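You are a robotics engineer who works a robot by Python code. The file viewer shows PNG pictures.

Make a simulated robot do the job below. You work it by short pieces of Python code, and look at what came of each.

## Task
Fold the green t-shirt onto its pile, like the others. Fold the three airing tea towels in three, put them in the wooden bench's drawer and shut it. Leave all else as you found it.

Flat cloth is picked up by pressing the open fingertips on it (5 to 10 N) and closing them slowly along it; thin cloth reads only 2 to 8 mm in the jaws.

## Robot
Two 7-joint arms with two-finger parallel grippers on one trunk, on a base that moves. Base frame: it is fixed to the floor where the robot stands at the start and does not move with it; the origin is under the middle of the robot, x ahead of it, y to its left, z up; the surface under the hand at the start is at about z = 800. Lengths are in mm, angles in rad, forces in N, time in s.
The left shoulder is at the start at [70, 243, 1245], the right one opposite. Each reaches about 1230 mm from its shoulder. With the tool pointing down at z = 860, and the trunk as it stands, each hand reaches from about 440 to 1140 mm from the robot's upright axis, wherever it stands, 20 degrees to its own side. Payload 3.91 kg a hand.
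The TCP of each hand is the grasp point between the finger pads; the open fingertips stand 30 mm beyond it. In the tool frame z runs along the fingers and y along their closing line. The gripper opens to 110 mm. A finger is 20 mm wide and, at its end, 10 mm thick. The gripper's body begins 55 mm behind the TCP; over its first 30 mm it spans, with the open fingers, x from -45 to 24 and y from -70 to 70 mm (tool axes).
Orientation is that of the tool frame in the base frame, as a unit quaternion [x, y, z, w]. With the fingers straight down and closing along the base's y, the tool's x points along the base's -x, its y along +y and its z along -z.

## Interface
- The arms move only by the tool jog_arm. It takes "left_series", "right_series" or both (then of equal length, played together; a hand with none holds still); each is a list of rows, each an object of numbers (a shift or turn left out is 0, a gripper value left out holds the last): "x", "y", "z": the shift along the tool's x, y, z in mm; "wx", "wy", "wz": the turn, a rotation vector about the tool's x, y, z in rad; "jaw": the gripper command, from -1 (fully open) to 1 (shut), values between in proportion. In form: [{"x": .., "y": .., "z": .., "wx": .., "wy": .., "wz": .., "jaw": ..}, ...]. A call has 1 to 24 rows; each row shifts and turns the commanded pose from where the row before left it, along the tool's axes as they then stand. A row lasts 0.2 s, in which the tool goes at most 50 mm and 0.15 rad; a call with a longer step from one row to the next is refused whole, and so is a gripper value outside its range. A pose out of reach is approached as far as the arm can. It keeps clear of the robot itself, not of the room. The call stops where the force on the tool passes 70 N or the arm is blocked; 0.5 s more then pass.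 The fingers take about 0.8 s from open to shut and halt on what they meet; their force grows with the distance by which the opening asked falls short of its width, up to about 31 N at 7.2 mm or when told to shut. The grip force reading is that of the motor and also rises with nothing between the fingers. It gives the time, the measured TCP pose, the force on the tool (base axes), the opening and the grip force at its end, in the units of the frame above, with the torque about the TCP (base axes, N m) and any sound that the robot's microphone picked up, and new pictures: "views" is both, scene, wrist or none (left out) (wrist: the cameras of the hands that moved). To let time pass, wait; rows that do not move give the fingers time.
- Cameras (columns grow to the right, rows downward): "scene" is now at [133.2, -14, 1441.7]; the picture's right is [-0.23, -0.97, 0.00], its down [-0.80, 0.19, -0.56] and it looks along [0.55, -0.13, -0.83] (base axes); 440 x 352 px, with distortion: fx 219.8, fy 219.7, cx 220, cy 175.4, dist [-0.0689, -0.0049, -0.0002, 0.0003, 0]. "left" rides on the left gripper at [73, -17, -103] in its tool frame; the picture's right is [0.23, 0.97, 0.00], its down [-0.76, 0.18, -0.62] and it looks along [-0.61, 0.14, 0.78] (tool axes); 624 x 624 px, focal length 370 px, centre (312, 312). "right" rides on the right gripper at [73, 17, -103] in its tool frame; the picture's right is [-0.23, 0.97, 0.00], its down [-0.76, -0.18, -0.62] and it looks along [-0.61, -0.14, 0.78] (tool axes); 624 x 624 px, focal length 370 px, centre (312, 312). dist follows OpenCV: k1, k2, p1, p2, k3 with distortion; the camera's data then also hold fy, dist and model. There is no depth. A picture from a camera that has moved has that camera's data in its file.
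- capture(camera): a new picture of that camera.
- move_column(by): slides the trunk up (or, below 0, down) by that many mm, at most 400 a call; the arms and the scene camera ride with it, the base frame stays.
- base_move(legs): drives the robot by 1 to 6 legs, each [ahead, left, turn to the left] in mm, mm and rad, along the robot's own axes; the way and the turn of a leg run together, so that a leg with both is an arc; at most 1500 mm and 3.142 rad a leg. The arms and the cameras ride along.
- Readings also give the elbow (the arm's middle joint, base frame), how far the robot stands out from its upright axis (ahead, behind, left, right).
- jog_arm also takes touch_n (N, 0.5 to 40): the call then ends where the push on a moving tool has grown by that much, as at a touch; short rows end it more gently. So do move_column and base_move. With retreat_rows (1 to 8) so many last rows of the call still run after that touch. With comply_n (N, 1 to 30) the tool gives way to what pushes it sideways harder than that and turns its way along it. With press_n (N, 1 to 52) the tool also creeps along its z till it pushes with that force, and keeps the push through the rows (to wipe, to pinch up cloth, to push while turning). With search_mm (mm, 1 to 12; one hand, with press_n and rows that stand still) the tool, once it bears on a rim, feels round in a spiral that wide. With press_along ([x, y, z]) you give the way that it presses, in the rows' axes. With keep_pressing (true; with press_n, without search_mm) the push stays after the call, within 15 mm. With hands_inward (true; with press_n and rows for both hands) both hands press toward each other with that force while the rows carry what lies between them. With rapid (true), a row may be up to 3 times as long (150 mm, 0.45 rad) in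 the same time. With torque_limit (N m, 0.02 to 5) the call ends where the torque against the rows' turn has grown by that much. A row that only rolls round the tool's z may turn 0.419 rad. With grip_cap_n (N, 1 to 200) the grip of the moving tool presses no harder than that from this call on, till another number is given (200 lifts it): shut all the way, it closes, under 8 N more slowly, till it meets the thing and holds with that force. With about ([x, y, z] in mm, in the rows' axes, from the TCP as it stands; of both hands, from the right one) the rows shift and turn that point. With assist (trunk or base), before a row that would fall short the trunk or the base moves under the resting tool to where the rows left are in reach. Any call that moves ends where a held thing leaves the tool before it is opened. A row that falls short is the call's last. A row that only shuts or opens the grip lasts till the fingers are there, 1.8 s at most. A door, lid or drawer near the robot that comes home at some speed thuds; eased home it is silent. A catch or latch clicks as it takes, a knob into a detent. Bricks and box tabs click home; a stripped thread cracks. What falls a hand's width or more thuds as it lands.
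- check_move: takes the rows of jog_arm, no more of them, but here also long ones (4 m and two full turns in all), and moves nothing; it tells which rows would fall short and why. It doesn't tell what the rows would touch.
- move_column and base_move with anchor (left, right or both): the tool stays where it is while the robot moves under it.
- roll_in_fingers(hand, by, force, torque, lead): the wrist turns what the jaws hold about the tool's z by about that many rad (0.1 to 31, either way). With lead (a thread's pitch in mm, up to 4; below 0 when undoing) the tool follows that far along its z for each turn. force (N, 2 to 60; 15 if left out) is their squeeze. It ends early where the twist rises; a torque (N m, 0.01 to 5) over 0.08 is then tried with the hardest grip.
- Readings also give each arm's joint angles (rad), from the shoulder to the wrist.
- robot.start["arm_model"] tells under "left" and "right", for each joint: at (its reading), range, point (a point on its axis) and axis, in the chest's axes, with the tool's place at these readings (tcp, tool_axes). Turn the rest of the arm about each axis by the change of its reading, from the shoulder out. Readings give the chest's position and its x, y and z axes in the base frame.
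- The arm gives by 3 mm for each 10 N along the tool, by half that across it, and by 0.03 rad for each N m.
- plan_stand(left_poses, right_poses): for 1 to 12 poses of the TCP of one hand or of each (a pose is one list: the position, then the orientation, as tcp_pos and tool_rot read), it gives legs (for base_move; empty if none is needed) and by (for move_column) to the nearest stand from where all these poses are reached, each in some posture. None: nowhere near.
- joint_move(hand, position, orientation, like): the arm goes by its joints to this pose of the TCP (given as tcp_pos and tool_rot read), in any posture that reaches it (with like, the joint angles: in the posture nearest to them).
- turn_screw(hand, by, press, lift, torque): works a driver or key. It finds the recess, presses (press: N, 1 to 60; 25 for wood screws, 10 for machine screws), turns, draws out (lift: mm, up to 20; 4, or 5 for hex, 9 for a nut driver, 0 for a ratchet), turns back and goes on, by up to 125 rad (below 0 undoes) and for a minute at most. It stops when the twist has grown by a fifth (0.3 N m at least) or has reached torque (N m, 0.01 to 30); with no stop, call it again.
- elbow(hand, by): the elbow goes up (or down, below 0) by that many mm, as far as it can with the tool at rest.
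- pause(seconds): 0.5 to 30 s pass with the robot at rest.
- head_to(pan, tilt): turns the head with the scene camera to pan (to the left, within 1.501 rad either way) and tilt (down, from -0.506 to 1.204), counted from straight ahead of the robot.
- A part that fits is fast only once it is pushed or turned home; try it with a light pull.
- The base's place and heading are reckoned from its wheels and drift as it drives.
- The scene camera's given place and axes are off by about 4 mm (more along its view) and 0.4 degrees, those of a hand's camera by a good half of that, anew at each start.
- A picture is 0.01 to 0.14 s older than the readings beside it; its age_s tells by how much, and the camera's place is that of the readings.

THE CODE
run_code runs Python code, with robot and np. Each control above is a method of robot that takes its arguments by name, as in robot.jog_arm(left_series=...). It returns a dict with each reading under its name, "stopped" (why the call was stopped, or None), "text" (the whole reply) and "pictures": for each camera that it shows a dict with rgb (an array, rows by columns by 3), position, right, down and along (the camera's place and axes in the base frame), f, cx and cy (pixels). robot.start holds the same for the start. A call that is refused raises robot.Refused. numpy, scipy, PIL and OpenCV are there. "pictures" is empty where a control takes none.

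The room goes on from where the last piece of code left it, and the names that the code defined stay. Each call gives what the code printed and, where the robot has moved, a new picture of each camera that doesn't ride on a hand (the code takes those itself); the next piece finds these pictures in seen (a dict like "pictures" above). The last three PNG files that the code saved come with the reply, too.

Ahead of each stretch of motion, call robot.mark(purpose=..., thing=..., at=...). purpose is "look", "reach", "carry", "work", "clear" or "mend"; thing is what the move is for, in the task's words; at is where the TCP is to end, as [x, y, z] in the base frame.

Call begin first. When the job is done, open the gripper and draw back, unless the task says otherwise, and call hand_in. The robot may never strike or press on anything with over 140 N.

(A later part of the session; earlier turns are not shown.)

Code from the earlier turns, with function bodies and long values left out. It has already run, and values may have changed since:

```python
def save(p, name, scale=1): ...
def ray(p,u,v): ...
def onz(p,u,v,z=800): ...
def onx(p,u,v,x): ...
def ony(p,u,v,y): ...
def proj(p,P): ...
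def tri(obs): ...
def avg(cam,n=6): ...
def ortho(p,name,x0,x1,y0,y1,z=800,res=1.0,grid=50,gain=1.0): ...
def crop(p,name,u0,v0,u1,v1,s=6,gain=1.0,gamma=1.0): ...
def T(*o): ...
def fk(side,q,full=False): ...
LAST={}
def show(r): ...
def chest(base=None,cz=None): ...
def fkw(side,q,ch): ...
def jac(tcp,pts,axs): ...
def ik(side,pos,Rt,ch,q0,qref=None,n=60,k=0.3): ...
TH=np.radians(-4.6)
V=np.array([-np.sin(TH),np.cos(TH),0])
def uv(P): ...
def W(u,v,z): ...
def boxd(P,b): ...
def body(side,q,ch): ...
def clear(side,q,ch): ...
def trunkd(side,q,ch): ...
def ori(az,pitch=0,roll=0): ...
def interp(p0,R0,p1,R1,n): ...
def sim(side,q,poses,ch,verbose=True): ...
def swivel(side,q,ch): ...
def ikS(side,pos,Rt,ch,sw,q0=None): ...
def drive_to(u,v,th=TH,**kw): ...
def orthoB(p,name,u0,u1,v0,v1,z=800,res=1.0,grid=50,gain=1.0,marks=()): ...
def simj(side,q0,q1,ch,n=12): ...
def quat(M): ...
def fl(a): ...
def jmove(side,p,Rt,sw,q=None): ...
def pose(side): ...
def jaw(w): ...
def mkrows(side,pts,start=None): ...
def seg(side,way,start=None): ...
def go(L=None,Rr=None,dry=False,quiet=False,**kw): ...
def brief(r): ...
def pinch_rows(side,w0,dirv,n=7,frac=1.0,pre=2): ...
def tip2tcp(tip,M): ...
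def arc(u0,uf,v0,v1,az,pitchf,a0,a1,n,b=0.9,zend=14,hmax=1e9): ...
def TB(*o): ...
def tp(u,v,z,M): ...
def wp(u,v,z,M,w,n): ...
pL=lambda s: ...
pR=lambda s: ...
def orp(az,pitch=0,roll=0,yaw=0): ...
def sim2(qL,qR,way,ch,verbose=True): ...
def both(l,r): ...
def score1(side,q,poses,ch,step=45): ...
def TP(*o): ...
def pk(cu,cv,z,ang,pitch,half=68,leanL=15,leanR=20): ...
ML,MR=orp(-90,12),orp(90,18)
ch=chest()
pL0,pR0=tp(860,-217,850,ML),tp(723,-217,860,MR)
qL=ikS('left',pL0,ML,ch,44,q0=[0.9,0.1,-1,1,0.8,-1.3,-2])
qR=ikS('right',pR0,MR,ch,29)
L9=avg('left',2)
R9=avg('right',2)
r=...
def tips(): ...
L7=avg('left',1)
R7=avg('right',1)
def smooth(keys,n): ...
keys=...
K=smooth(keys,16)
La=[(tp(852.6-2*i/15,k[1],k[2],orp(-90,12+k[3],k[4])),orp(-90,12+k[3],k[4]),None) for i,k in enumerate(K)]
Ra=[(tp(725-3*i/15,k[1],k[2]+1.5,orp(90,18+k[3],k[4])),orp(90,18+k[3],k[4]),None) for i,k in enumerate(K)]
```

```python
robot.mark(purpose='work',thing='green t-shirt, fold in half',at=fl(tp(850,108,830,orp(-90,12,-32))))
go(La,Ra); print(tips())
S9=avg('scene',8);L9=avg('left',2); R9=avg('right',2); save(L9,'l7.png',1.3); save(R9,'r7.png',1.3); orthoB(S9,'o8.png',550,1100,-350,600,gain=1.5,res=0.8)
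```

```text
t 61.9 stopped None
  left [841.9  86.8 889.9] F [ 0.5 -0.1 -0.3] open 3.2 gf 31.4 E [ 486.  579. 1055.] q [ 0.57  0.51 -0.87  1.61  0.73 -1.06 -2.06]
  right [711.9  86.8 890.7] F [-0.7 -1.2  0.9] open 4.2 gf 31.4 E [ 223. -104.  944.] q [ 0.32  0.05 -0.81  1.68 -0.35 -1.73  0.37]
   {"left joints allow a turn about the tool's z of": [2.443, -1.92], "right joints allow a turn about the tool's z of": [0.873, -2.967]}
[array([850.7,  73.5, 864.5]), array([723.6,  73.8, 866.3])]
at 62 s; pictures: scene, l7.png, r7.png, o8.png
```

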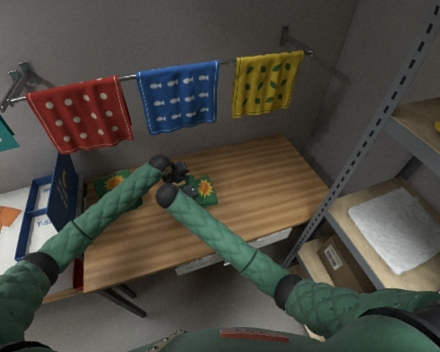

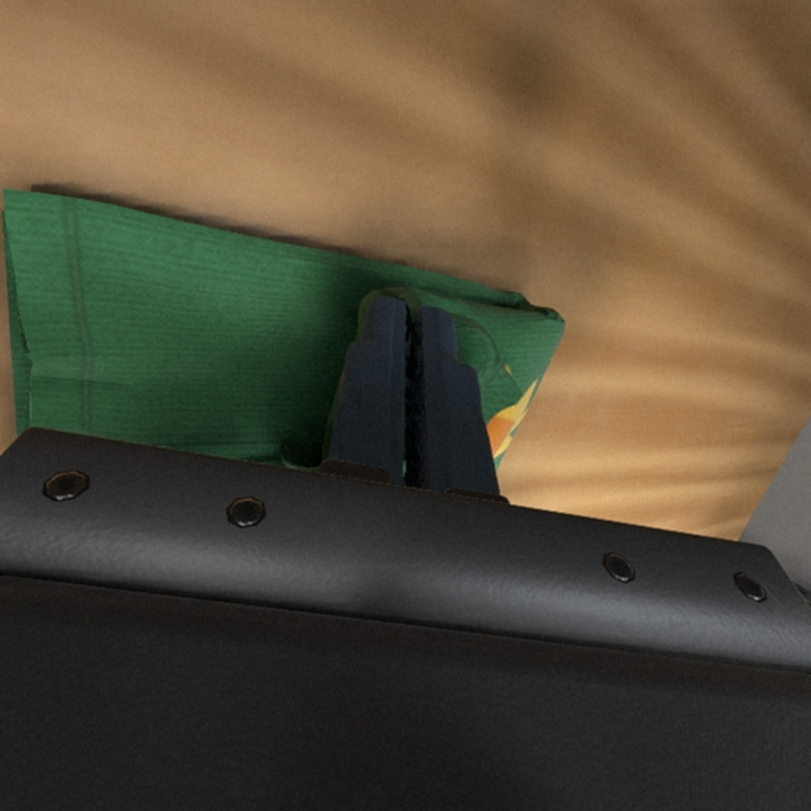

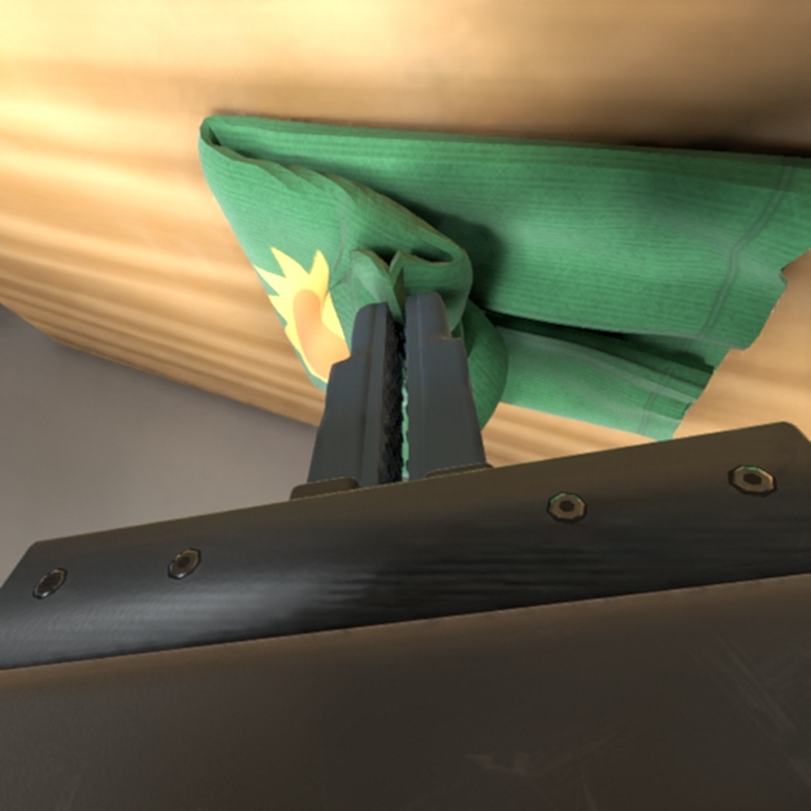

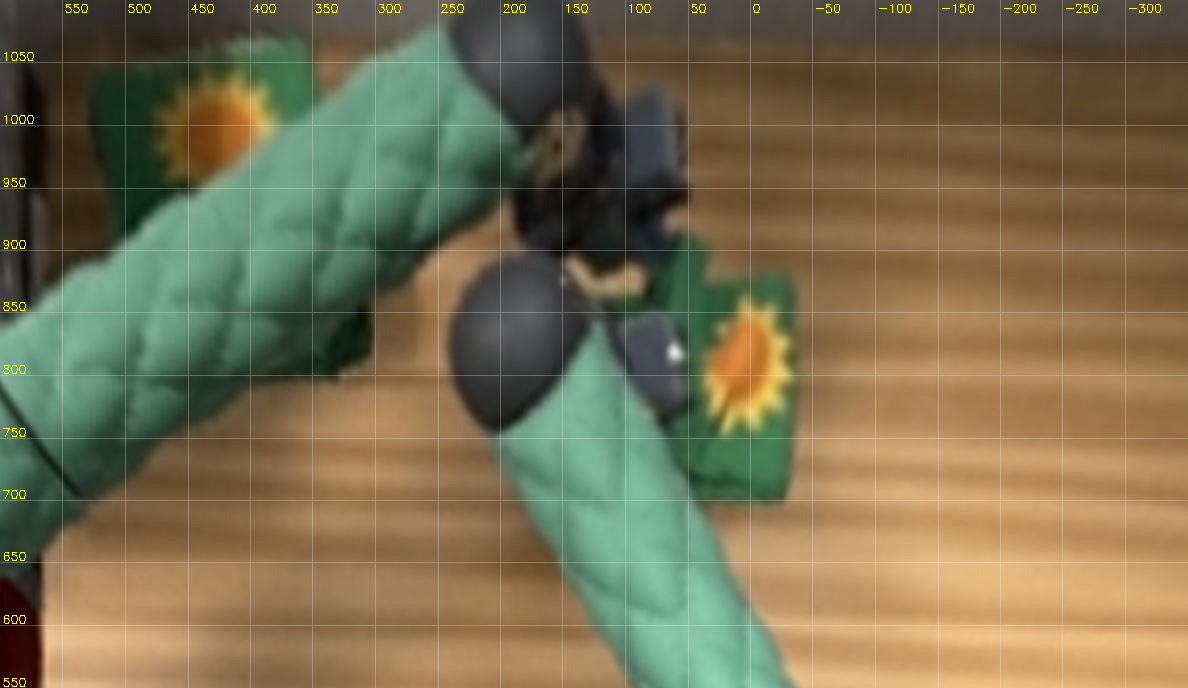

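```python
orthoB(R9,'or.png',660,920,-100,260,res=0.35,grid=20,z=806)
orthoB(L9,'ol.png',720,940,-100,260,res=0.35,grid=20,z=806)
```

```text
at 62 s; pictures: or.png, ol.png
```

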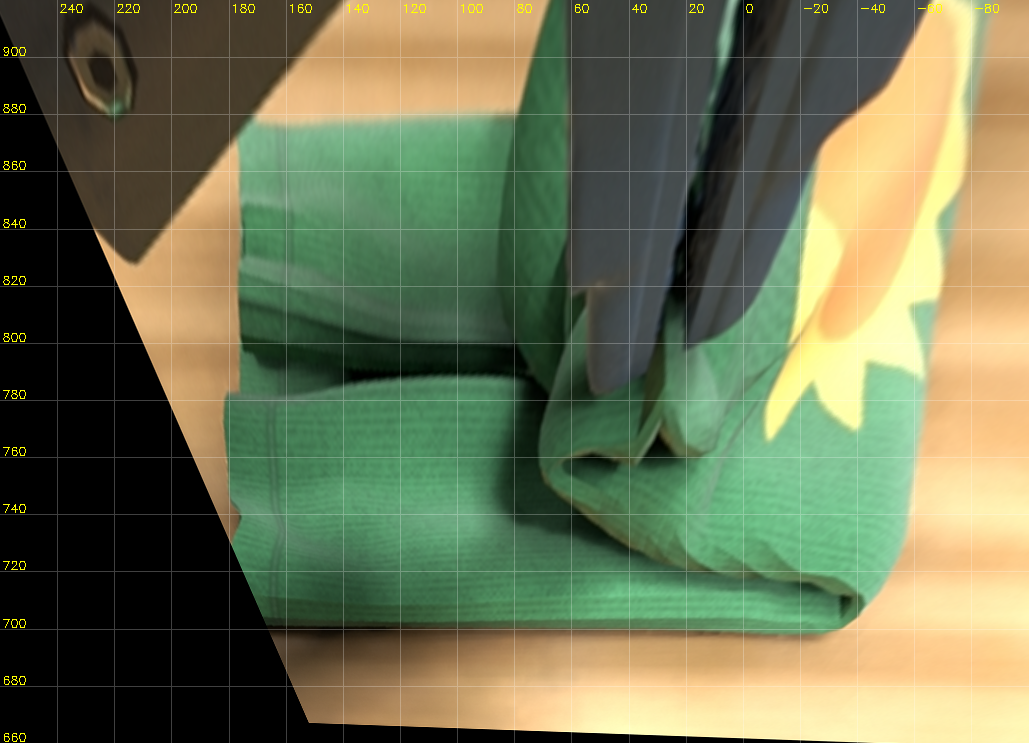

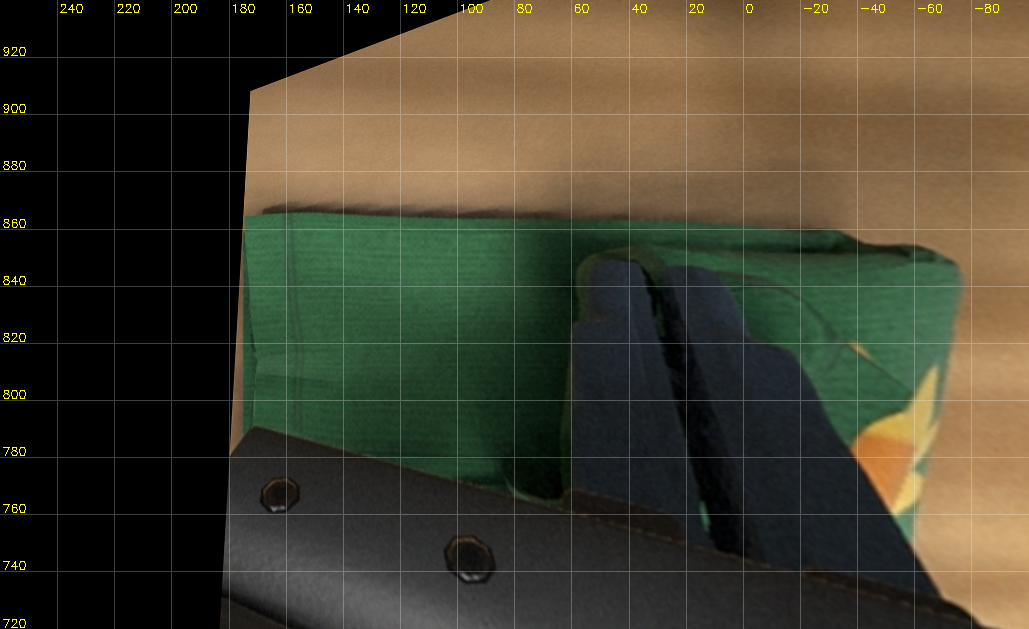

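```python
def fw(v,z,roll,w,n,dl=0,dp=0):
    Ml,Mr=orp(-90,12+dp,roll),orp(90,18+dp,roll)
    return wp(850+dl,v,z,Ml,w,n),wp(721+dl,v,z+2,Mr,w,n)
def two(*ws): return seg('left',[w[0] for w in ws]),seg('right',[w[1] for w in ws])
def chk(Lw,Rw,k=3):
    idx=sorted(set(list(range(k-1,len(Lw),k))+[len(Lw)-1]))
    sim2(LAST['left_joint angles'],LAST['right_joint angles'],[(Lw[i][0],Lw[i][1],Rw[i][0],Rw[i][1]) for i in idx],chest())
    print(robot.check_move(left_series=mkrows('left',Lw),right_series=mkrows('right',Rw))['text'])
Lw,Rw=two(fw(98,850,-35,None,3,dp=2),fw(111,833,-40,None,3))
chk(Lw,Rw)
go(Lw,Rw); print(tips())
L9=avg('left',2); R9=avg('right',2); save(L9,'l7.png',1.3); save(R9,'r7.png',1.3)
orthoB(R9,'or.png',660,920,-100,260,res=0.35,grid=20,z=808)
```

```text
L [843. 115. 874.] [ 0.53  0.56 -0.83  1.58  0.92 -0.95 -2.19] R [711. 114. 875.] [ 0.35 -0.   -0.88  1.58 -0.44 -1.81  0.38] 
     EL [ 469.  605. 1055.] ER [242. -79. 950.] {'l.lid': 34, 'r.trunk': 39, 'arms': 21}
L [844. 130. 855.] [ 0.5   0.57 -0.8   1.54  1.07 -0.87 -2.31] R [712. 129. 857.] [ 0.37 -0.03 -0.92  1.49 -0.5  -1.84  0.4 ] 
     EL [ 458.  615. 1051.] ER [254. -63. 955.] {'l.lid': 26, 'r.trunk': 33, 'r.jm': 16, 'arms': 17}
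every row is in reach
t 63.8 stopped None
  left [843.7 129.8 855.7] F [ 0.8 -0.2 -0.6] open 3.2 gf 31.2 E [ 460.  616. 1050.] q [ 0.5   0.57 -0.81  1.54  1.06 -0.87 -2.31]
  right [711.6 129.3 857.1] F [-0.8 -1.9  0.7] open 3.8 gf 31.0 E [255. -65. 955.] q [ 0.37 -0.03 -0.92  1.49 -0.49 -1.84  0.41]
   {"left joints allow a turn about the tool's z of": [0.698, -2.094], "right joints allow a turn about the tool's z of": [0.524, -3.142]}
[array([849.8, 110.9, 833.2]), array([720.7, 110.9, 835.2])]
at 64 s; pictures: scene, l7.png, r7.png, or.png
```

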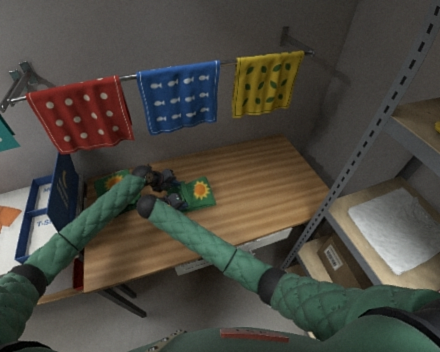

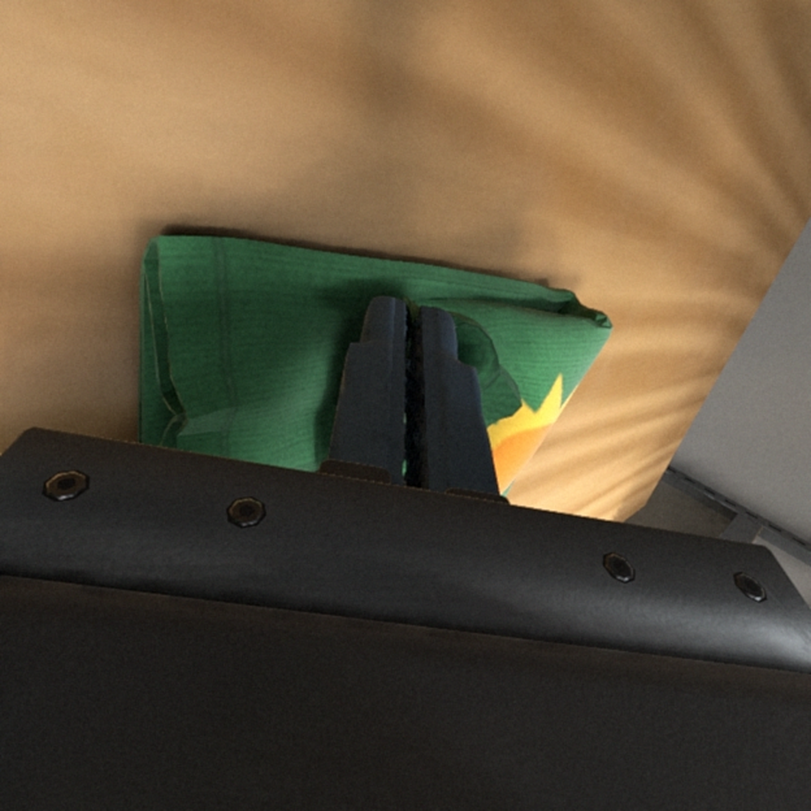

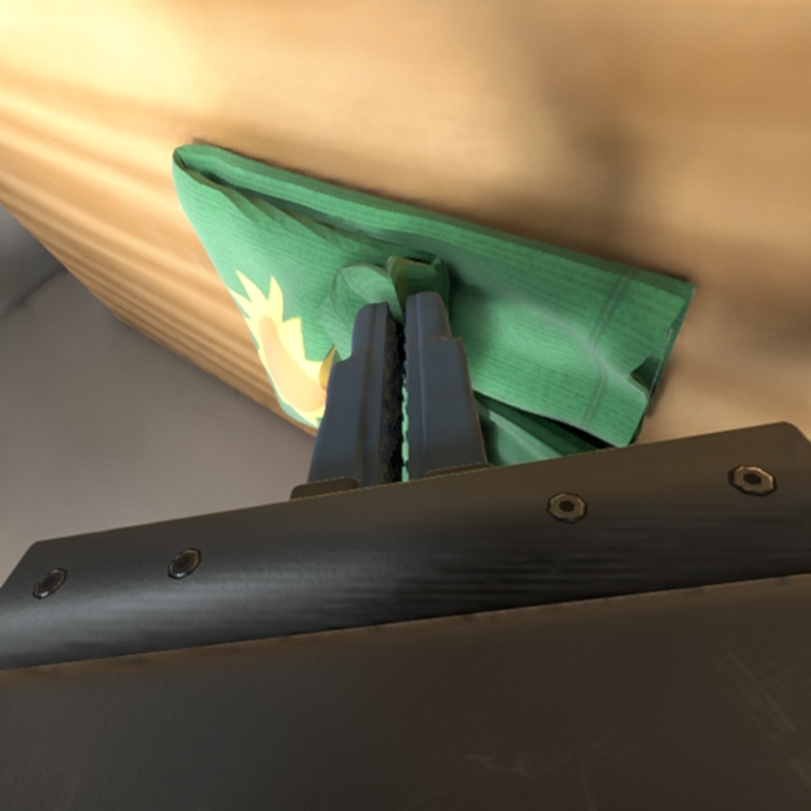

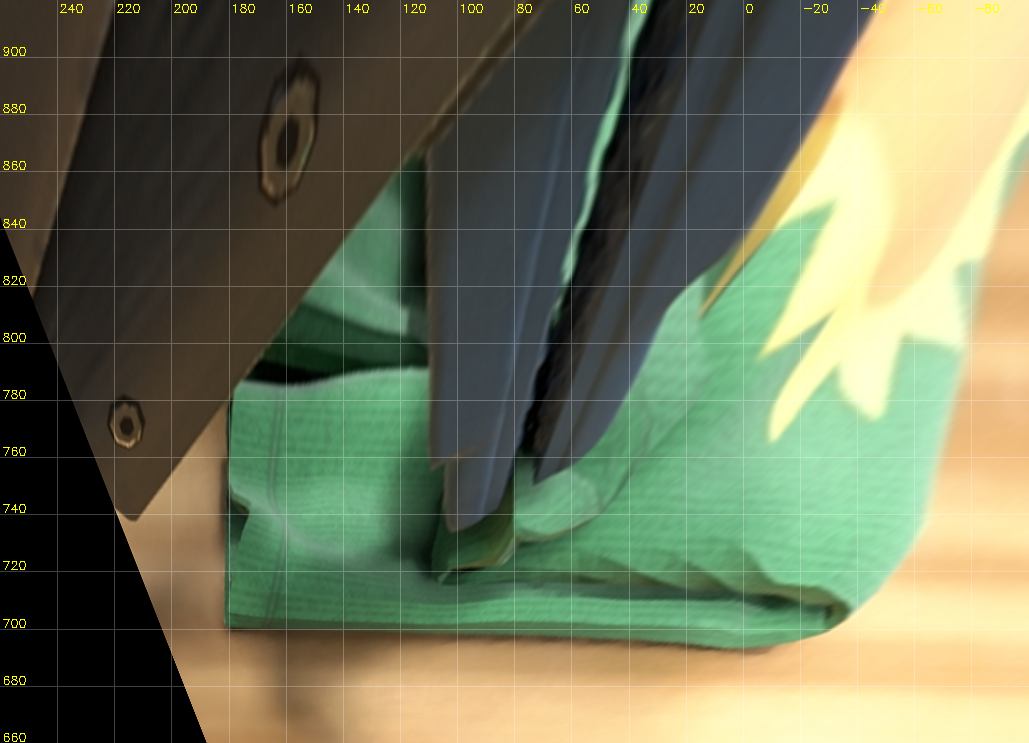

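```python
robot.mark(purpose='clear',thing='green t-shirt, collar',at=fl(tp(850,165,835,orp(-90,12,-25))))
Lw,Rw=two(fw(114,834,-39,14,2),fw(120,836,-37,30,2))
go(Lw,Rw); print(tips())
L9=avg('left',2); R9=avg('right',2); save(L9,'l7.png',1.3); save(R9,'r7.png',1.3)
```

```text
t 65.5 stopped None
  left [843.7 137.7 859.6] F [ 0.8 -0.1 -0.8] open 29.4 gf 0.1 E [ 463.  621. 1056.] q [ 0.51  0.58 -0.82  1.56  1.01 -0.91 -2.27]
  right [711.1 137.2 860.4] F [-0.7 -1.2  0.4] open 29.8 gf 0.1 E [252. -60. 953.] q [ 0.36 -0.04 -0.9   1.51 -0.46 -1.83  0.41]
   {"left joints allow a turn about the tool's z of": [0.873, -2.094], "right joints allow a turn about the tool's z of": [0.524, -3.142]}
[array([850. , 120.1, 836.2]), array([720.4, 120. , 837.6])]
at 66 s; pictures: scene, l7.png, r7.png
```

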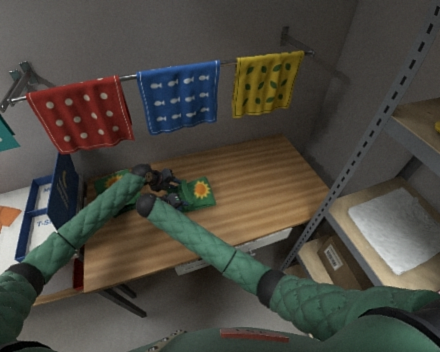

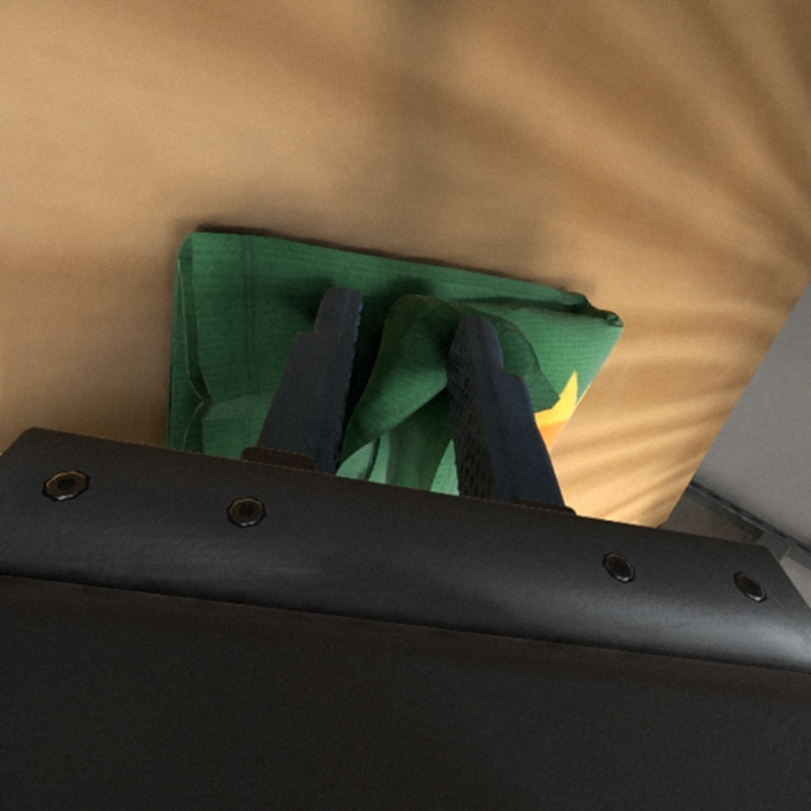

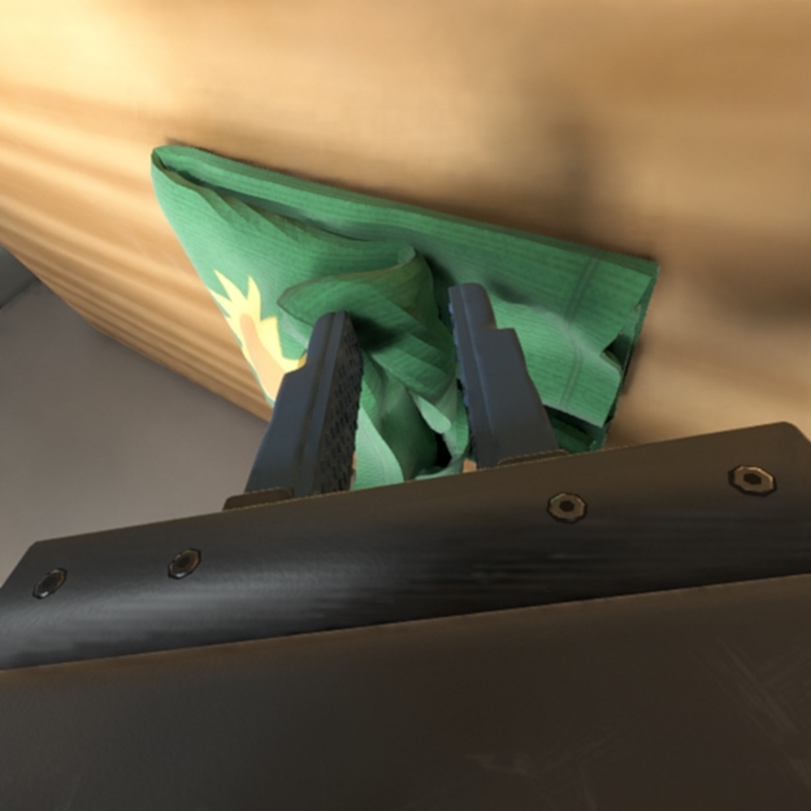

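```python
def fw2(v,z,roll,w,n):
    Ml,Mr=orp(-90,10,roll),orp(90,20,roll)
    return wp(846,v,z,Ml,w,n),wp(727,v,z+2,Mr,w,n)
robot.mark(purpose='work',thing='green t-shirt, smooth the collar forward',at=fl(tp(846,200,825,orp(-90,10))))
Lw,Rw=two(fw2(112,848,-18,42,3),fw2(106,846,0,46,3),fw2(106,830,0,46,2))
chk(Lw,Rw)
go(Lw,Rw); print(tips())
L9=avg('left',2); R9=avg('right',2); save(L9,'l7.png',1.3); save(R9,'r7.png',1.3)
```

```text
L [841. 121. 876.] [ 0.64  0.54 -0.93  1.56  0.83 -1.23 -2.12] R [717. 121. 877.] [ 0.3  -0.02 -0.75  1.64 -0.24 -1.7   0.39] 
     EL [ 508.  585. 1080.] ER [222. -69. 942.] {'l.lid': 23, 'l.towels': 30, 'r.trunk': 33, 'arms': 21}
L [841. 106. 876.] [ 0.74  0.47 -1.06  1.5   0.7  -1.49 -2.05] R [717. 106. 876.] [ 0.24 -0.01 -0.6   1.7   0.   -1.58  0.36] 
     EL [ 544.  535. 1096.] ER [193. -68. 932.] {'l.lid': 23, 'l.towels': 22, 'r.trunk': 37, 'arms': 33}
L [841. 106. 860.] [ 0.73  0.46 -1.06  1.48  0.69 -1.46 -2.05] R [717. 106. 860.] [ 0.23 -0.01 -0.6   1.68 -0.   -1.55  0.36] 
     EL [ 541.  532. 1092.] ER [189. -69. 931.] {'l.lid': 27, 'l.towels': 29, 'r.trunk': 39, 'arms': 37}
every row is in reach
t 67.6 stopped None
  left [840.8 105.9 859.8] F [ 0.4 -0.2  0.3] open 45.4 gf 0.1 E [ 541.  534. 1090.] q [ 0.73  0.46 -1.06  1.48  0.67 -1.46 -2.05]
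  right [716.9 105.1 860.4] F [-0.4 -0.2  1. ] open 45.8 gf 0.0 E [188. -72. 930.] q [ 0.23  0.   -0.6   1.69 -0.   -1.54  0.36]
   {"left joints allow a turn about the tool's z of": [1.047, -2.618], "right joints allow a turn about the tool's z of": [0.349, -3.142]}
[array([846.1, 105.8, 830.3]), array([727.3, 105.1, 832.3])]
at 68 s; pictures: scene, l7.png, r7.png
```

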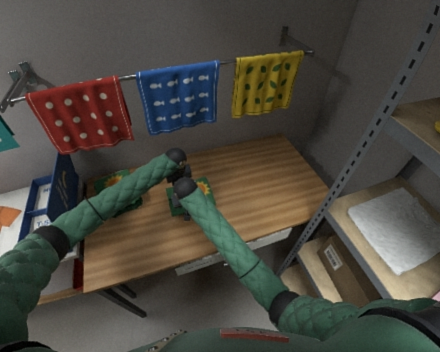

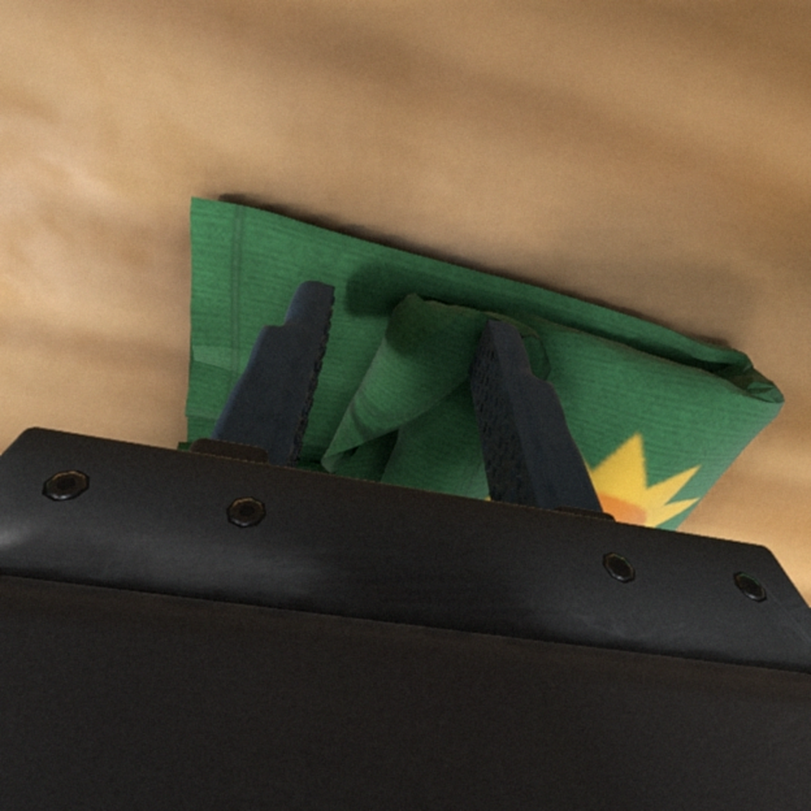

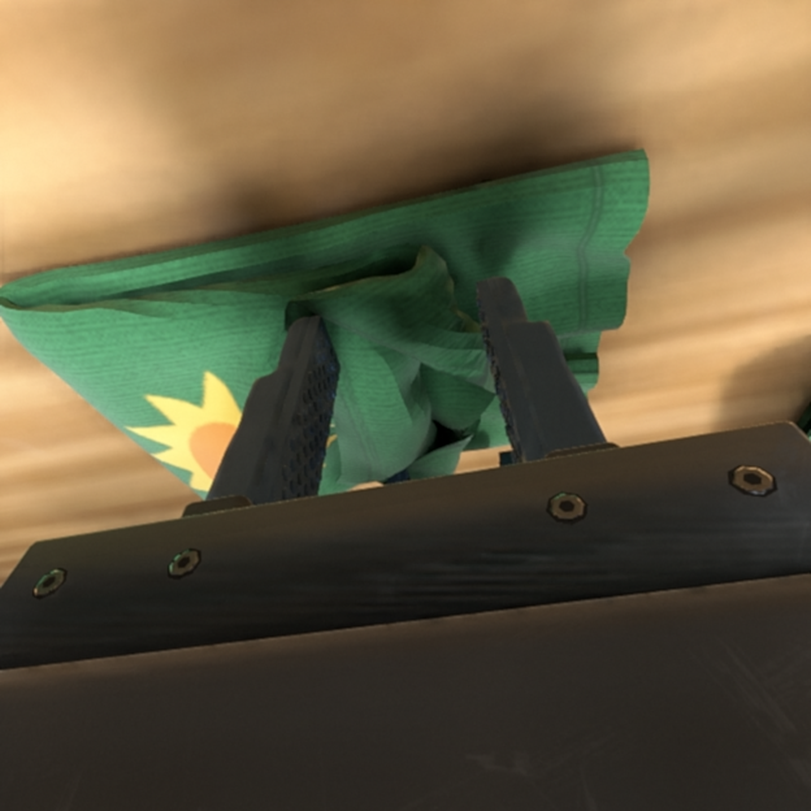

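```python
Lw,Rw=two(fw2(110,825,0,46,1),fw2(160,823,0,46,5))
go(Lw,Rw); print(tips())
L9=avg('left',2); R9=avg('right',2); save(L9,'l7.png',1.3); save(R9,'r7.png',1.3)
```

```text
t 69.4 stopped None
  left [840.3 160.  852.6] F [0.5 0.  0. ] open 45.4 gf 0.0 E [ 528.  578. 1094.] q [ 0.7   0.54 -1.05  1.53  0.69 -1.44 -2.07]
  right [716.7 160.3 853.6] F [-0.3 -0.4  0.9] open 45.8 gf 0.1 E [196. -37. 933.] q [ 0.23 -0.06 -0.64  1.64 -0.05 -1.53  0.4 ]
   {"left joints allow a turn about the tool's z of": [1.047, -2.443], "right joints allow a turn about the tool's z of": [0.175, -3.142]}
[array([845.7, 160.2, 823.1]), array([726.8, 160.3, 825.4])]
at 70 s; pictures: scene, l7.png, r7.png
```

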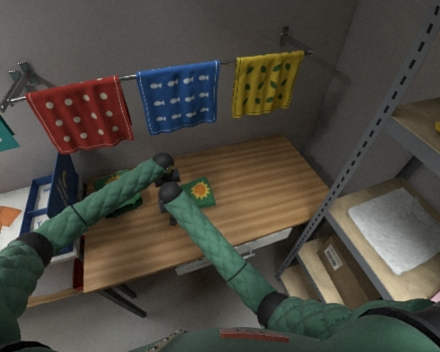

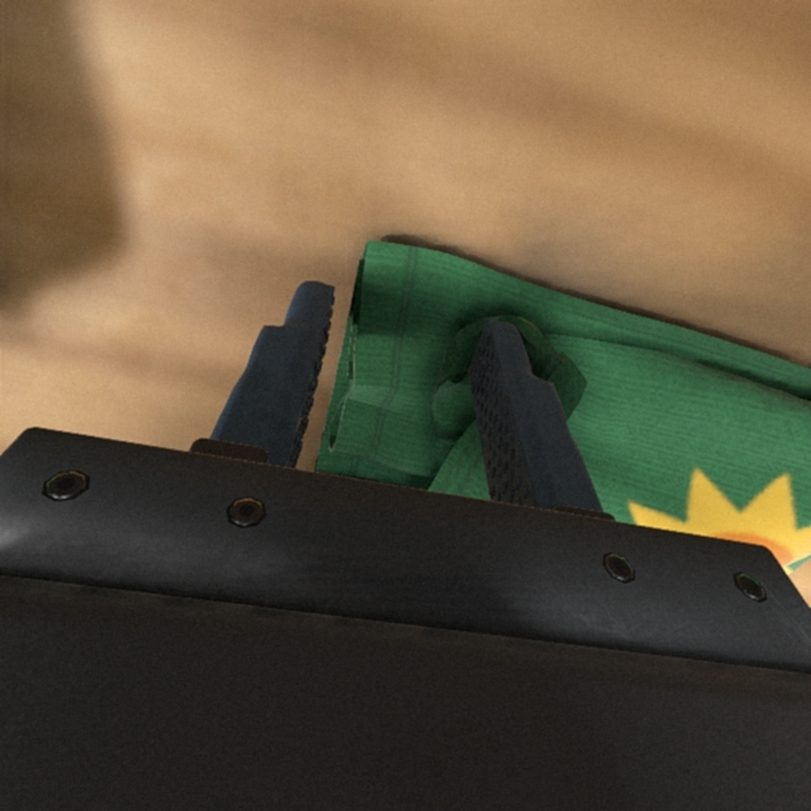

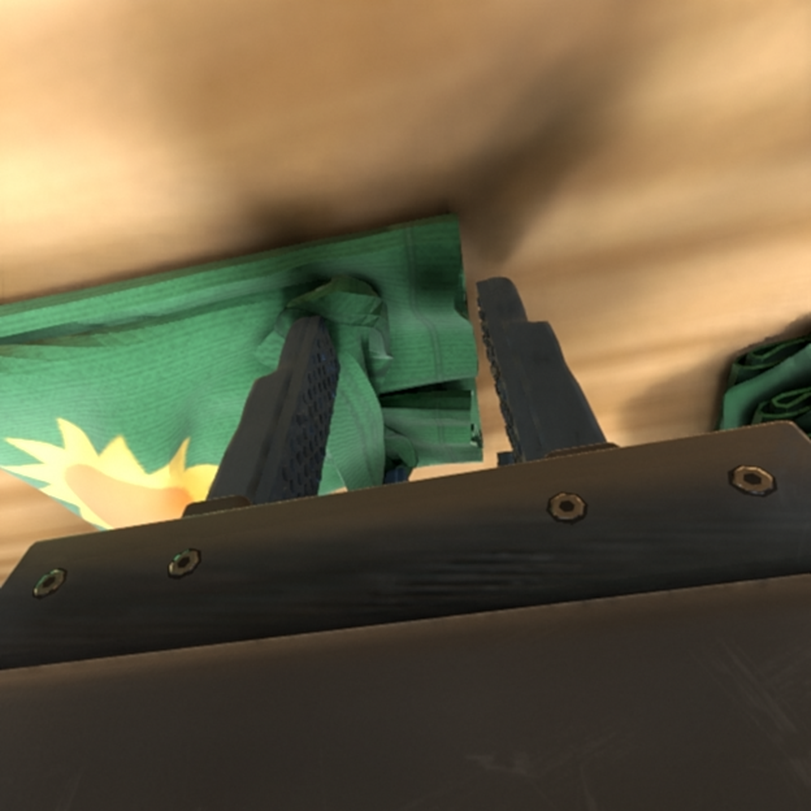

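```python
Lw,Rw=two(fw2(205,820,-8,46,5),fw2(212,850,-12,46,2))
chk(Lw,Rw,2)
print(swivel('left',LAST['left_joint angles'],chest()))
```

```text
L [840. 180. 851.] [ 0.67  0.58 -1.02  1.55  0.73 -1.38 -2.09] R [717. 180. 852.] [ 0.24 -0.09 -0.69  1.6  -0.11 -1.56  0.43] 
     EL [ 517.  600. 1096.] ER [204. -26. 936.] {'l.lid': 12, 'r.trunk': 15, 'arms': 31}
L [841. 199. 850.] [ 0.64  0.62 -0.99  1.57  0.77 -1.32 -2.12] R [717. 199. 851.] [ 0.26 -0.11 -0.72  1.57 -0.17 -1.58  0.45] 
     EL [ 507.  622. 1097.] ER [212. -15. 940.] {'l.lid': 2, 'r.trunk': 9, 'arms': 30}
L [841. 214. 864.] [ 0.63  0.66 -0.96  1.6   0.82 -1.28 -2.14] R [717. 213. 865.] [ 0.28 -0.13 -0.76  1.56 -0.22 -1.63  0.46] 
     EL [ 499.  643. 1103.] ER [223.  -6. 945.] {'l.lid': -3, 'l.towels': 35, 'r.trunk': 4, 'arms': 29}
L [841. 218. 879.] [ 0.62  0.68 -0.94  1.63  0.85 -1.27 -2.14] R [717. 218. 880.] [ 0.29 -0.14 -0.78  1.57 -0.25 -1.67  0.46] 
     EL [ 496.  653. 1107.] ER [230.  -2. 948.] {'l.lid': -10, 'l.towels': 23, 'r.trunk': 3, 'arms': 28}
every row is in reach
60.83250043852417
at 70 s; pictures: scene
```

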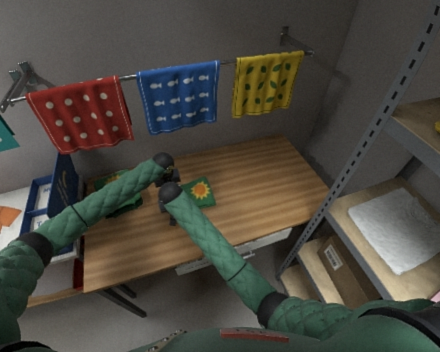

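```python
r=robot.elbow(hand='left',by=-85); LAST.update(r); brief(r); print(swivel('left',LAST['left_joint angles'],chest()), tips())
Lw,Rw=two(fw2(205,821,0,46,5),fw2(210,850,0,46,2))
_,_,w=sim2(LAST['left_joint angles'],LAST['right_joint angles'],[(Lw[i][0],Lw[i][1],Rw[i][0],Rw[i][1]) for i in(4,6)],chest())
if w['l.lid']>15:
    go(Lw,Rw); print(tips())
L9=avg('left',2); R9=avg('right',2); save(L9,'l7.png',1.3); save(R9,'r7.png',1.3)
```

```text
t 71.0 stopped None
  left [840.1 160.2 852.1] F [0.3 0.1 0.1] open 45.4 gf 0.0 E [ 448.  516. 1007.] q [ 0.47  0.36 -0.65  1.53  0.42 -1.59 -2.32]
  right [716.7 160.8 853.7] F [-0.4 -0.5  1.4] open 45.8 gf 0.1 E [197. -37. 934.] q [ 0.23 -0.06 -0.65  1.64 -0.05 -1.53  0.4 ]
37.553618710054394 [array([845.3, 160.2, 822.6]), array([726.8, 160.8, 825.5])]
L [841. 205. 851.] [ 0.44  0.42 -0.61  1.56  0.46 -1.58 -2.35] R [717. 205. 851.] [ 0.24 -0.12 -0.68  1.59 -0.09 -1.53  0.44] 
     EL [ 438.  549. 1011.] ER [203. -10. 938.] {'r.trunk': 5, 'arms': 11}
L [841. 210. 880.] [ 0.45  0.44 -0.6   1.61  0.48 -1.63 -2.34] R [717. 210. 880.] [ 0.25 -0.13 -0.69  1.62 -0.09 -1.58  0.44] 
     EL [ 443.  556. 1016.] ER [210.  -5. 940.] {'l.towels': 19, 'r.trunk': 3, 'arms': 12}
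t 73.0 stopped None
  left [841.3 210.3 879.8] F [-0.4  0.2 -0.3] open 45.4 gf 0.0 E [ 443.  556. 1015.] q [ 0.45  0.43 -0.6   1.61  0.47 -1.62 -2.35]
  right [716.8 209.7 880.4] F [-0.5 -0.2  0.8] open 45.8 gf 0.1 E [220. -31. 942.] q [ 0.28 -0.08 -0.74  1.64 -0.04 -1.58  0.5 ]
   {"left joints allow a turn about the tool's z of": [0.873, -0.873], "right joints allow a turn about the tool's z of": [0.0, -3.142]}
[array([846.6, 210.3, 850.3]), array([727.1, 209.7, 852.2])]
at 73 s; pictures: scene, l7.png, r7.png
```

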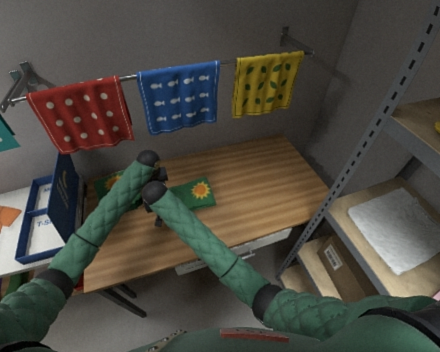

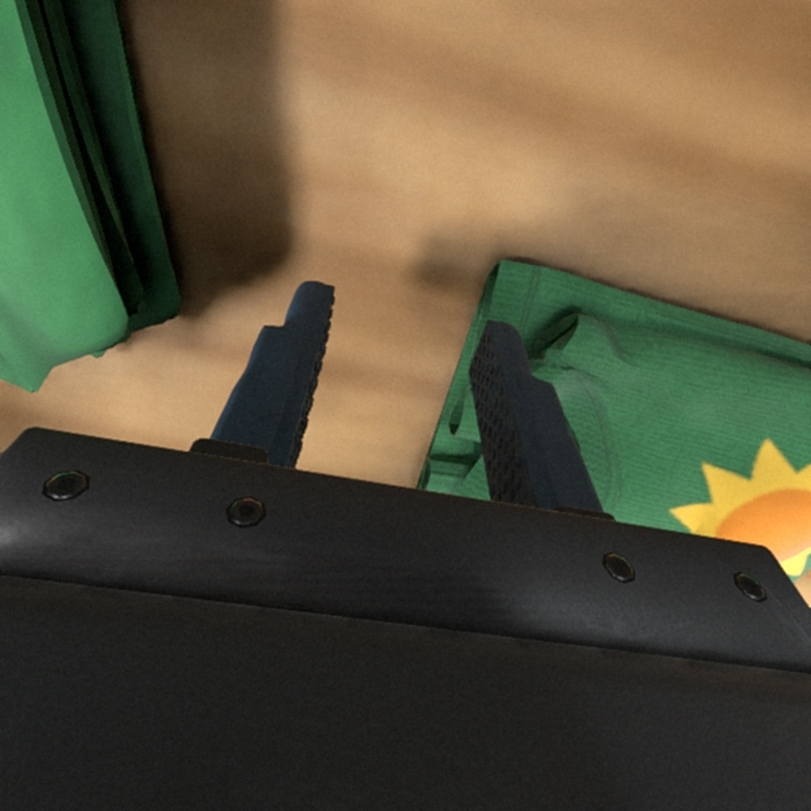

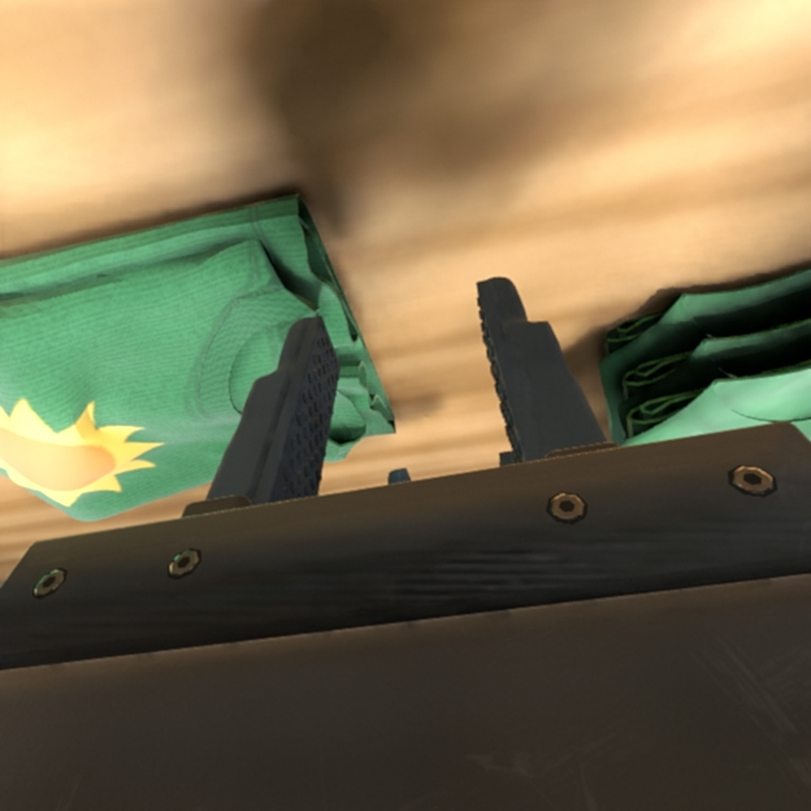

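```python
LP,RP=L9,R9
print('collar tip top shirt',TP((LP,33/1.3,392/1.3),(RP,718/1.3,380/1.3)))
print('corner top shirt',TP((LP,128/1.3,328/1.3),(RP,626/1.3,441/1.3)))
print('bottom corner',TP((LP,178/1.3,315/1.3),(RP,601/1.3,358/1.3)))
orthoB(LP,'ol.png',720,1000,-60,400,res=0.45,grid=20,z=815)
orthoB(RP,'or.png',660,940,-60,420,res=0.45,grid=20,z=815)
S9=avg('scene',8); orthoB(S9,'o8.png',550,1100,-350,600,gain=1.5,res=0.8,z=815)
```

```text
collar tip top shirt (array([800., 325., 850.]), np.float64(2.9))
corner top shirt (array([832., 292., 856.]), np.float64(3.9))
bottom corner (array([822., 292., 814.]), np.float64(1.2))
at 73 s; pictures: ol.png, or.png, o8.png
```

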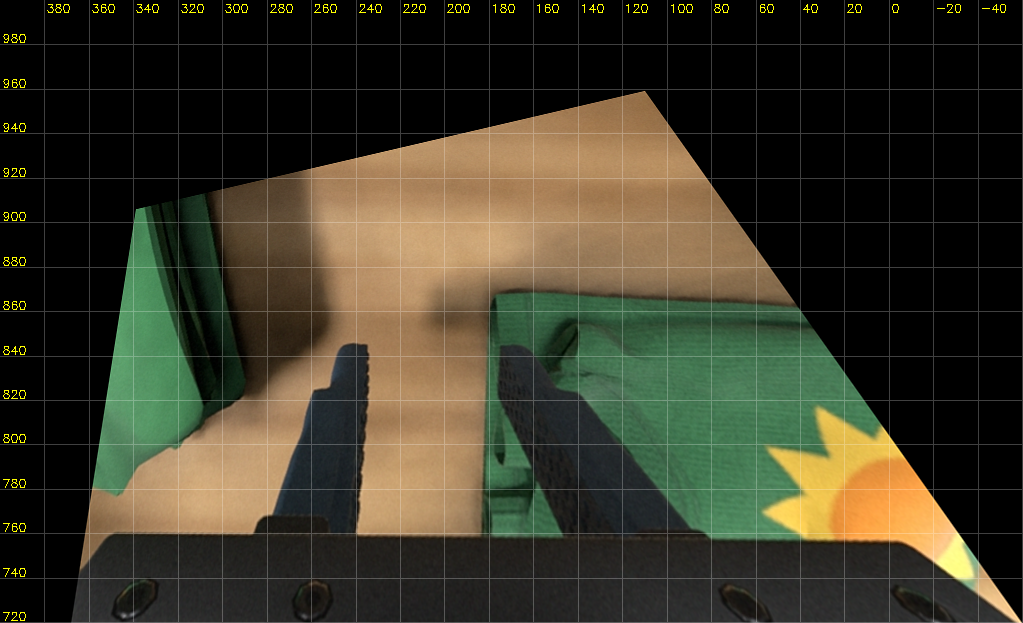

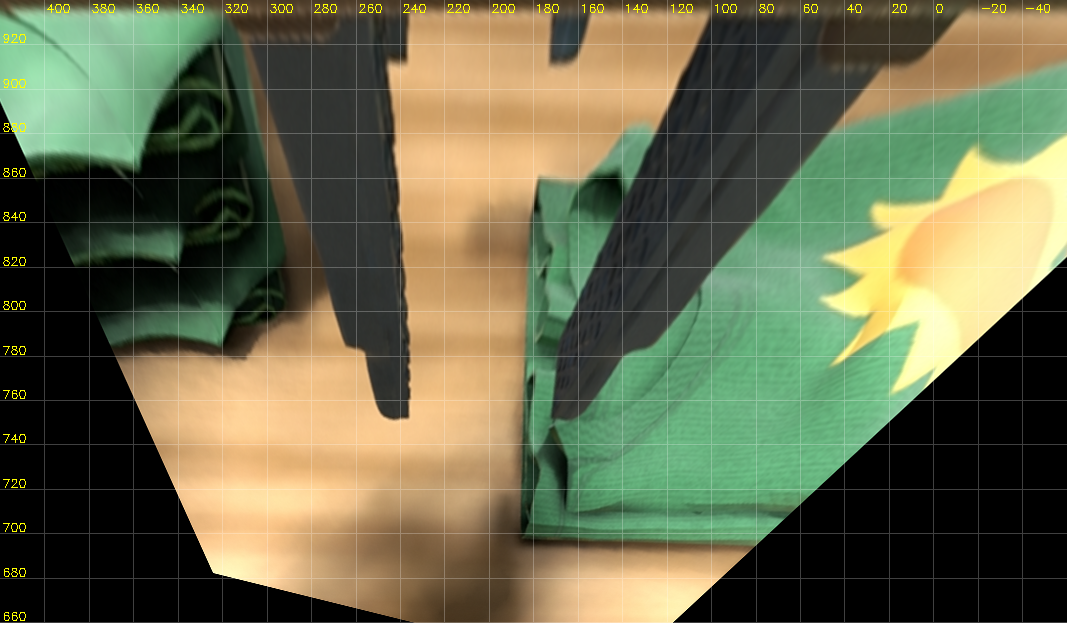

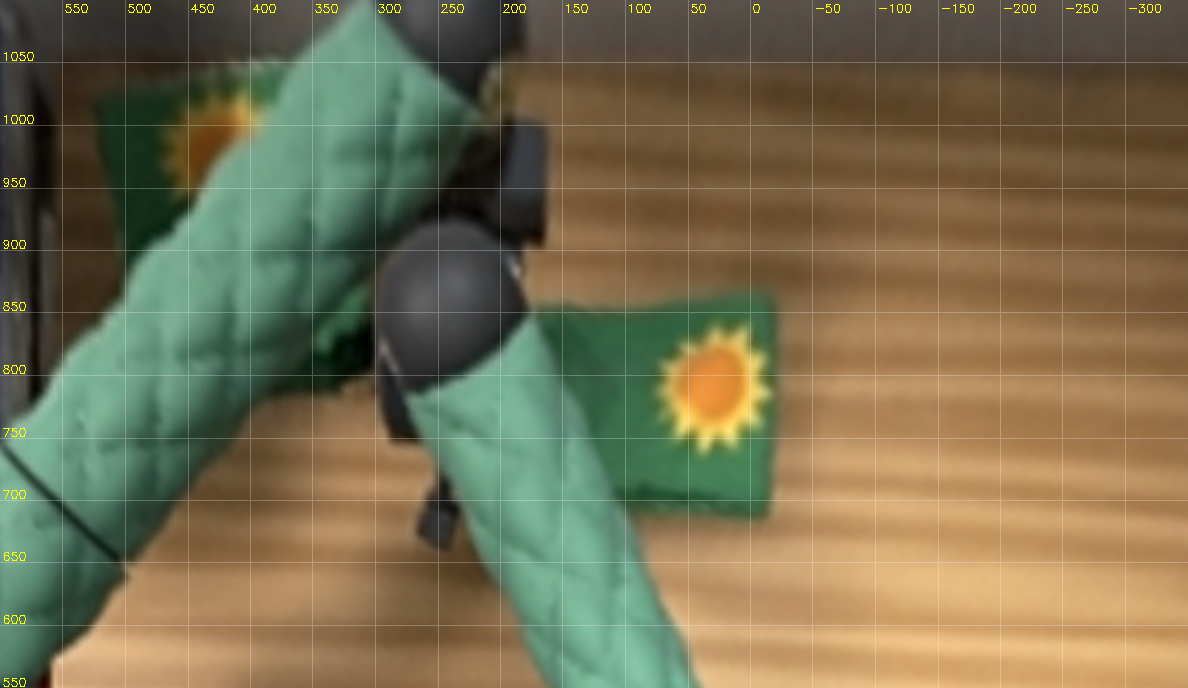

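```python
A12=np.radians(12); aa=np.array([np.cos(A12),np.sin(A12)]); ll=np.array([-np.sin(A12),np.cos(A12)])
def al(a,l=204): return a*aa+l*ll
def mkcarry(half=64,lL=12,lR=20):
    f=lambda u,v,z,ang,p: pk(u,v,z,ang,p,half,lL,lR)
    return [f(782,5,865,-90,0),f(782,5,812,-90,0),f(775,70,880,-78,5),f(735,185,985,-42,25),f(735,320,1045,0,42),f(*al(855),1035,12,45),f(*al(945),945,12,45),f(*al(1033),872,12,32)]
carry=mkcarry()
_=sim2(LAST['left_joint angles'],LAST['right_joint angles'],carry,chest())
```

```text
L [840.   5. 894.] [ 0.6   0.16 -0.72  1.41  0.33 -1.64 -2.23] R [708.   5. 893.] [ 0.26  0.15 -0.55  1.79  0.15 -1.6   0.34] 
     EL [ 483.  393. 1022.] ER [ 182. -157.  939.] {'l.towels': 12, 'r.trunk': 26, 'arms': 16}
L [840.   5. 841.] [ 0.57  0.15 -0.74  1.33  0.31 -1.55 -2.24] R [708.   5. 840.] [ 0.23  0.15 -0.56  1.71  0.14 -1.5   0.34] 
     EL [ 472.  389. 1014.] ER [ 169. -154.  935.] {'l.towels': 26, 'arms': 23}
L [831.  85. 909.] [ 0.49  0.25 -0.61  1.57  0.34 -1.66 -2.08] R [702.  57. 908.] [ 0.3   0.15 -0.67  1.81  0.14 -1.63  0.23] 
     EL [ 450.  454. 1000.] ER [ 200. -156.  944.] {'l.towels': 9, 'arms': 26}
L [ 764.  236. 1012.] [ 0.2   0.33 -0.29  2.05  0.24 -1.68 -1.6 ] R [ 676.  138. 1011.] [ 0.46  0.21 -0.94  1.98  0.13 -1.67 -0.16] 
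     EL [328. 540. 955.] ER [ 263. -203.  981.] {'l.towels': 13}
L [ 715.  378. 1067.] [-0.    0.28 -0.08  2.29 -0.19 -1.67 -1.15] R [ 716.  246. 1066.] [ 0.66  0.22 -1.12  1.93  0.32 -1.28 -0.65] 
     EL [225. 546. 931.] ER [ 344. -223. 1038.] {'arms': 39}
L [ 762.  429. 1056.] [ 0.04  0.27 -0.01  2.18 -0.3  -1.63 -1.05] R [ 790.  301. 1055.] [ 0.76  0.14 -1.15  1.71  0.49 -1.06 -0.87] 
     EL [244. 537. 932.] ER [ 396. -190. 1070.] {'r.towels': 17}
L [850. 448. 966.] [ 0.1   0.28 -0.01  1.9  -0.28 -1.41 -1.  ] R [878. 319. 965.] [ 0.78  0.03 -1.18  1.36  0.54 -0.84 -1.  ] 
     EL [275. 535. 937.] ER [ 419. -136. 1077.] {'l.lid': 35, 'l.towels': 23, 'r.towels': 5}
L [941. 468. 897.] [ 0.28  0.28  0.    1.55 -0.15 -1.43 -1.09] R [969. 339. 896.] [ 0.91 -0.2  -1.17  0.8   0.88 -0.81 -1.28] 
     EL [366. 516. 964.] ER [ 477.  -26. 1140.] {'l.lid': 12, 'l.towels': 15, 'l.lid2': 36, 'r.towels': 8, 'r.trunk': 33}
at 73 s; pictures: none, as the robot has not moved
```

```python
robot.mark(purpose='reach',thing='green t-shirt, fold edge',at=fl(tp(846,3,812,ML)))
ML,MR=orp(-90,12),orp(90,20)
Lw=seg('left',[wp(846,150,864,ML,46,2),wp(846,3,866,ML,46,5)]); Rw=seg('right',[wp(722,150,866,MR,46,2),wp(718,3,866,MR,46,5)])
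go(Lw,Rw); print(tips())
L9=avg('left',2); R9=avg('right',2)
orthoB(L9,'ol.png',720,940,-100,160,res=0.35,grid=20,z=812)
orthoB(R9,'or.png',660,940,-100,160,res=0.35,grid=20,z=812); save(R9,'r7.png',1.3)
```

```text
t 75.5 stopped None
  left [840.1   1.6 895.4] F [ 0.5  0.3 -0.3] open 45.4 gf 0.1 E [ 484.  392. 1022.] q [ 0.6   0.16 -0.73  1.41  0.33 -1.64 -2.22]
  right [707.2   2.9 893.2] F [-0.3 -0.7  0.8] open 45.8 gf 0.0 E [ 180. -154.  937.] q [ 0.25  0.15 -0.55  1.8   0.15 -1.59  0.34]
   {"left joints allow a turn about the tool's z of": [1.222, -1.396], "right joints allow a turn about the tool's z of": [0.873, -3.316]}
[array([846.3,   1.7, 866. ]), array([717.6,   3. , 865. ])]
at 76 s; pictures: scene, ol.png, or.png, r7.png
```

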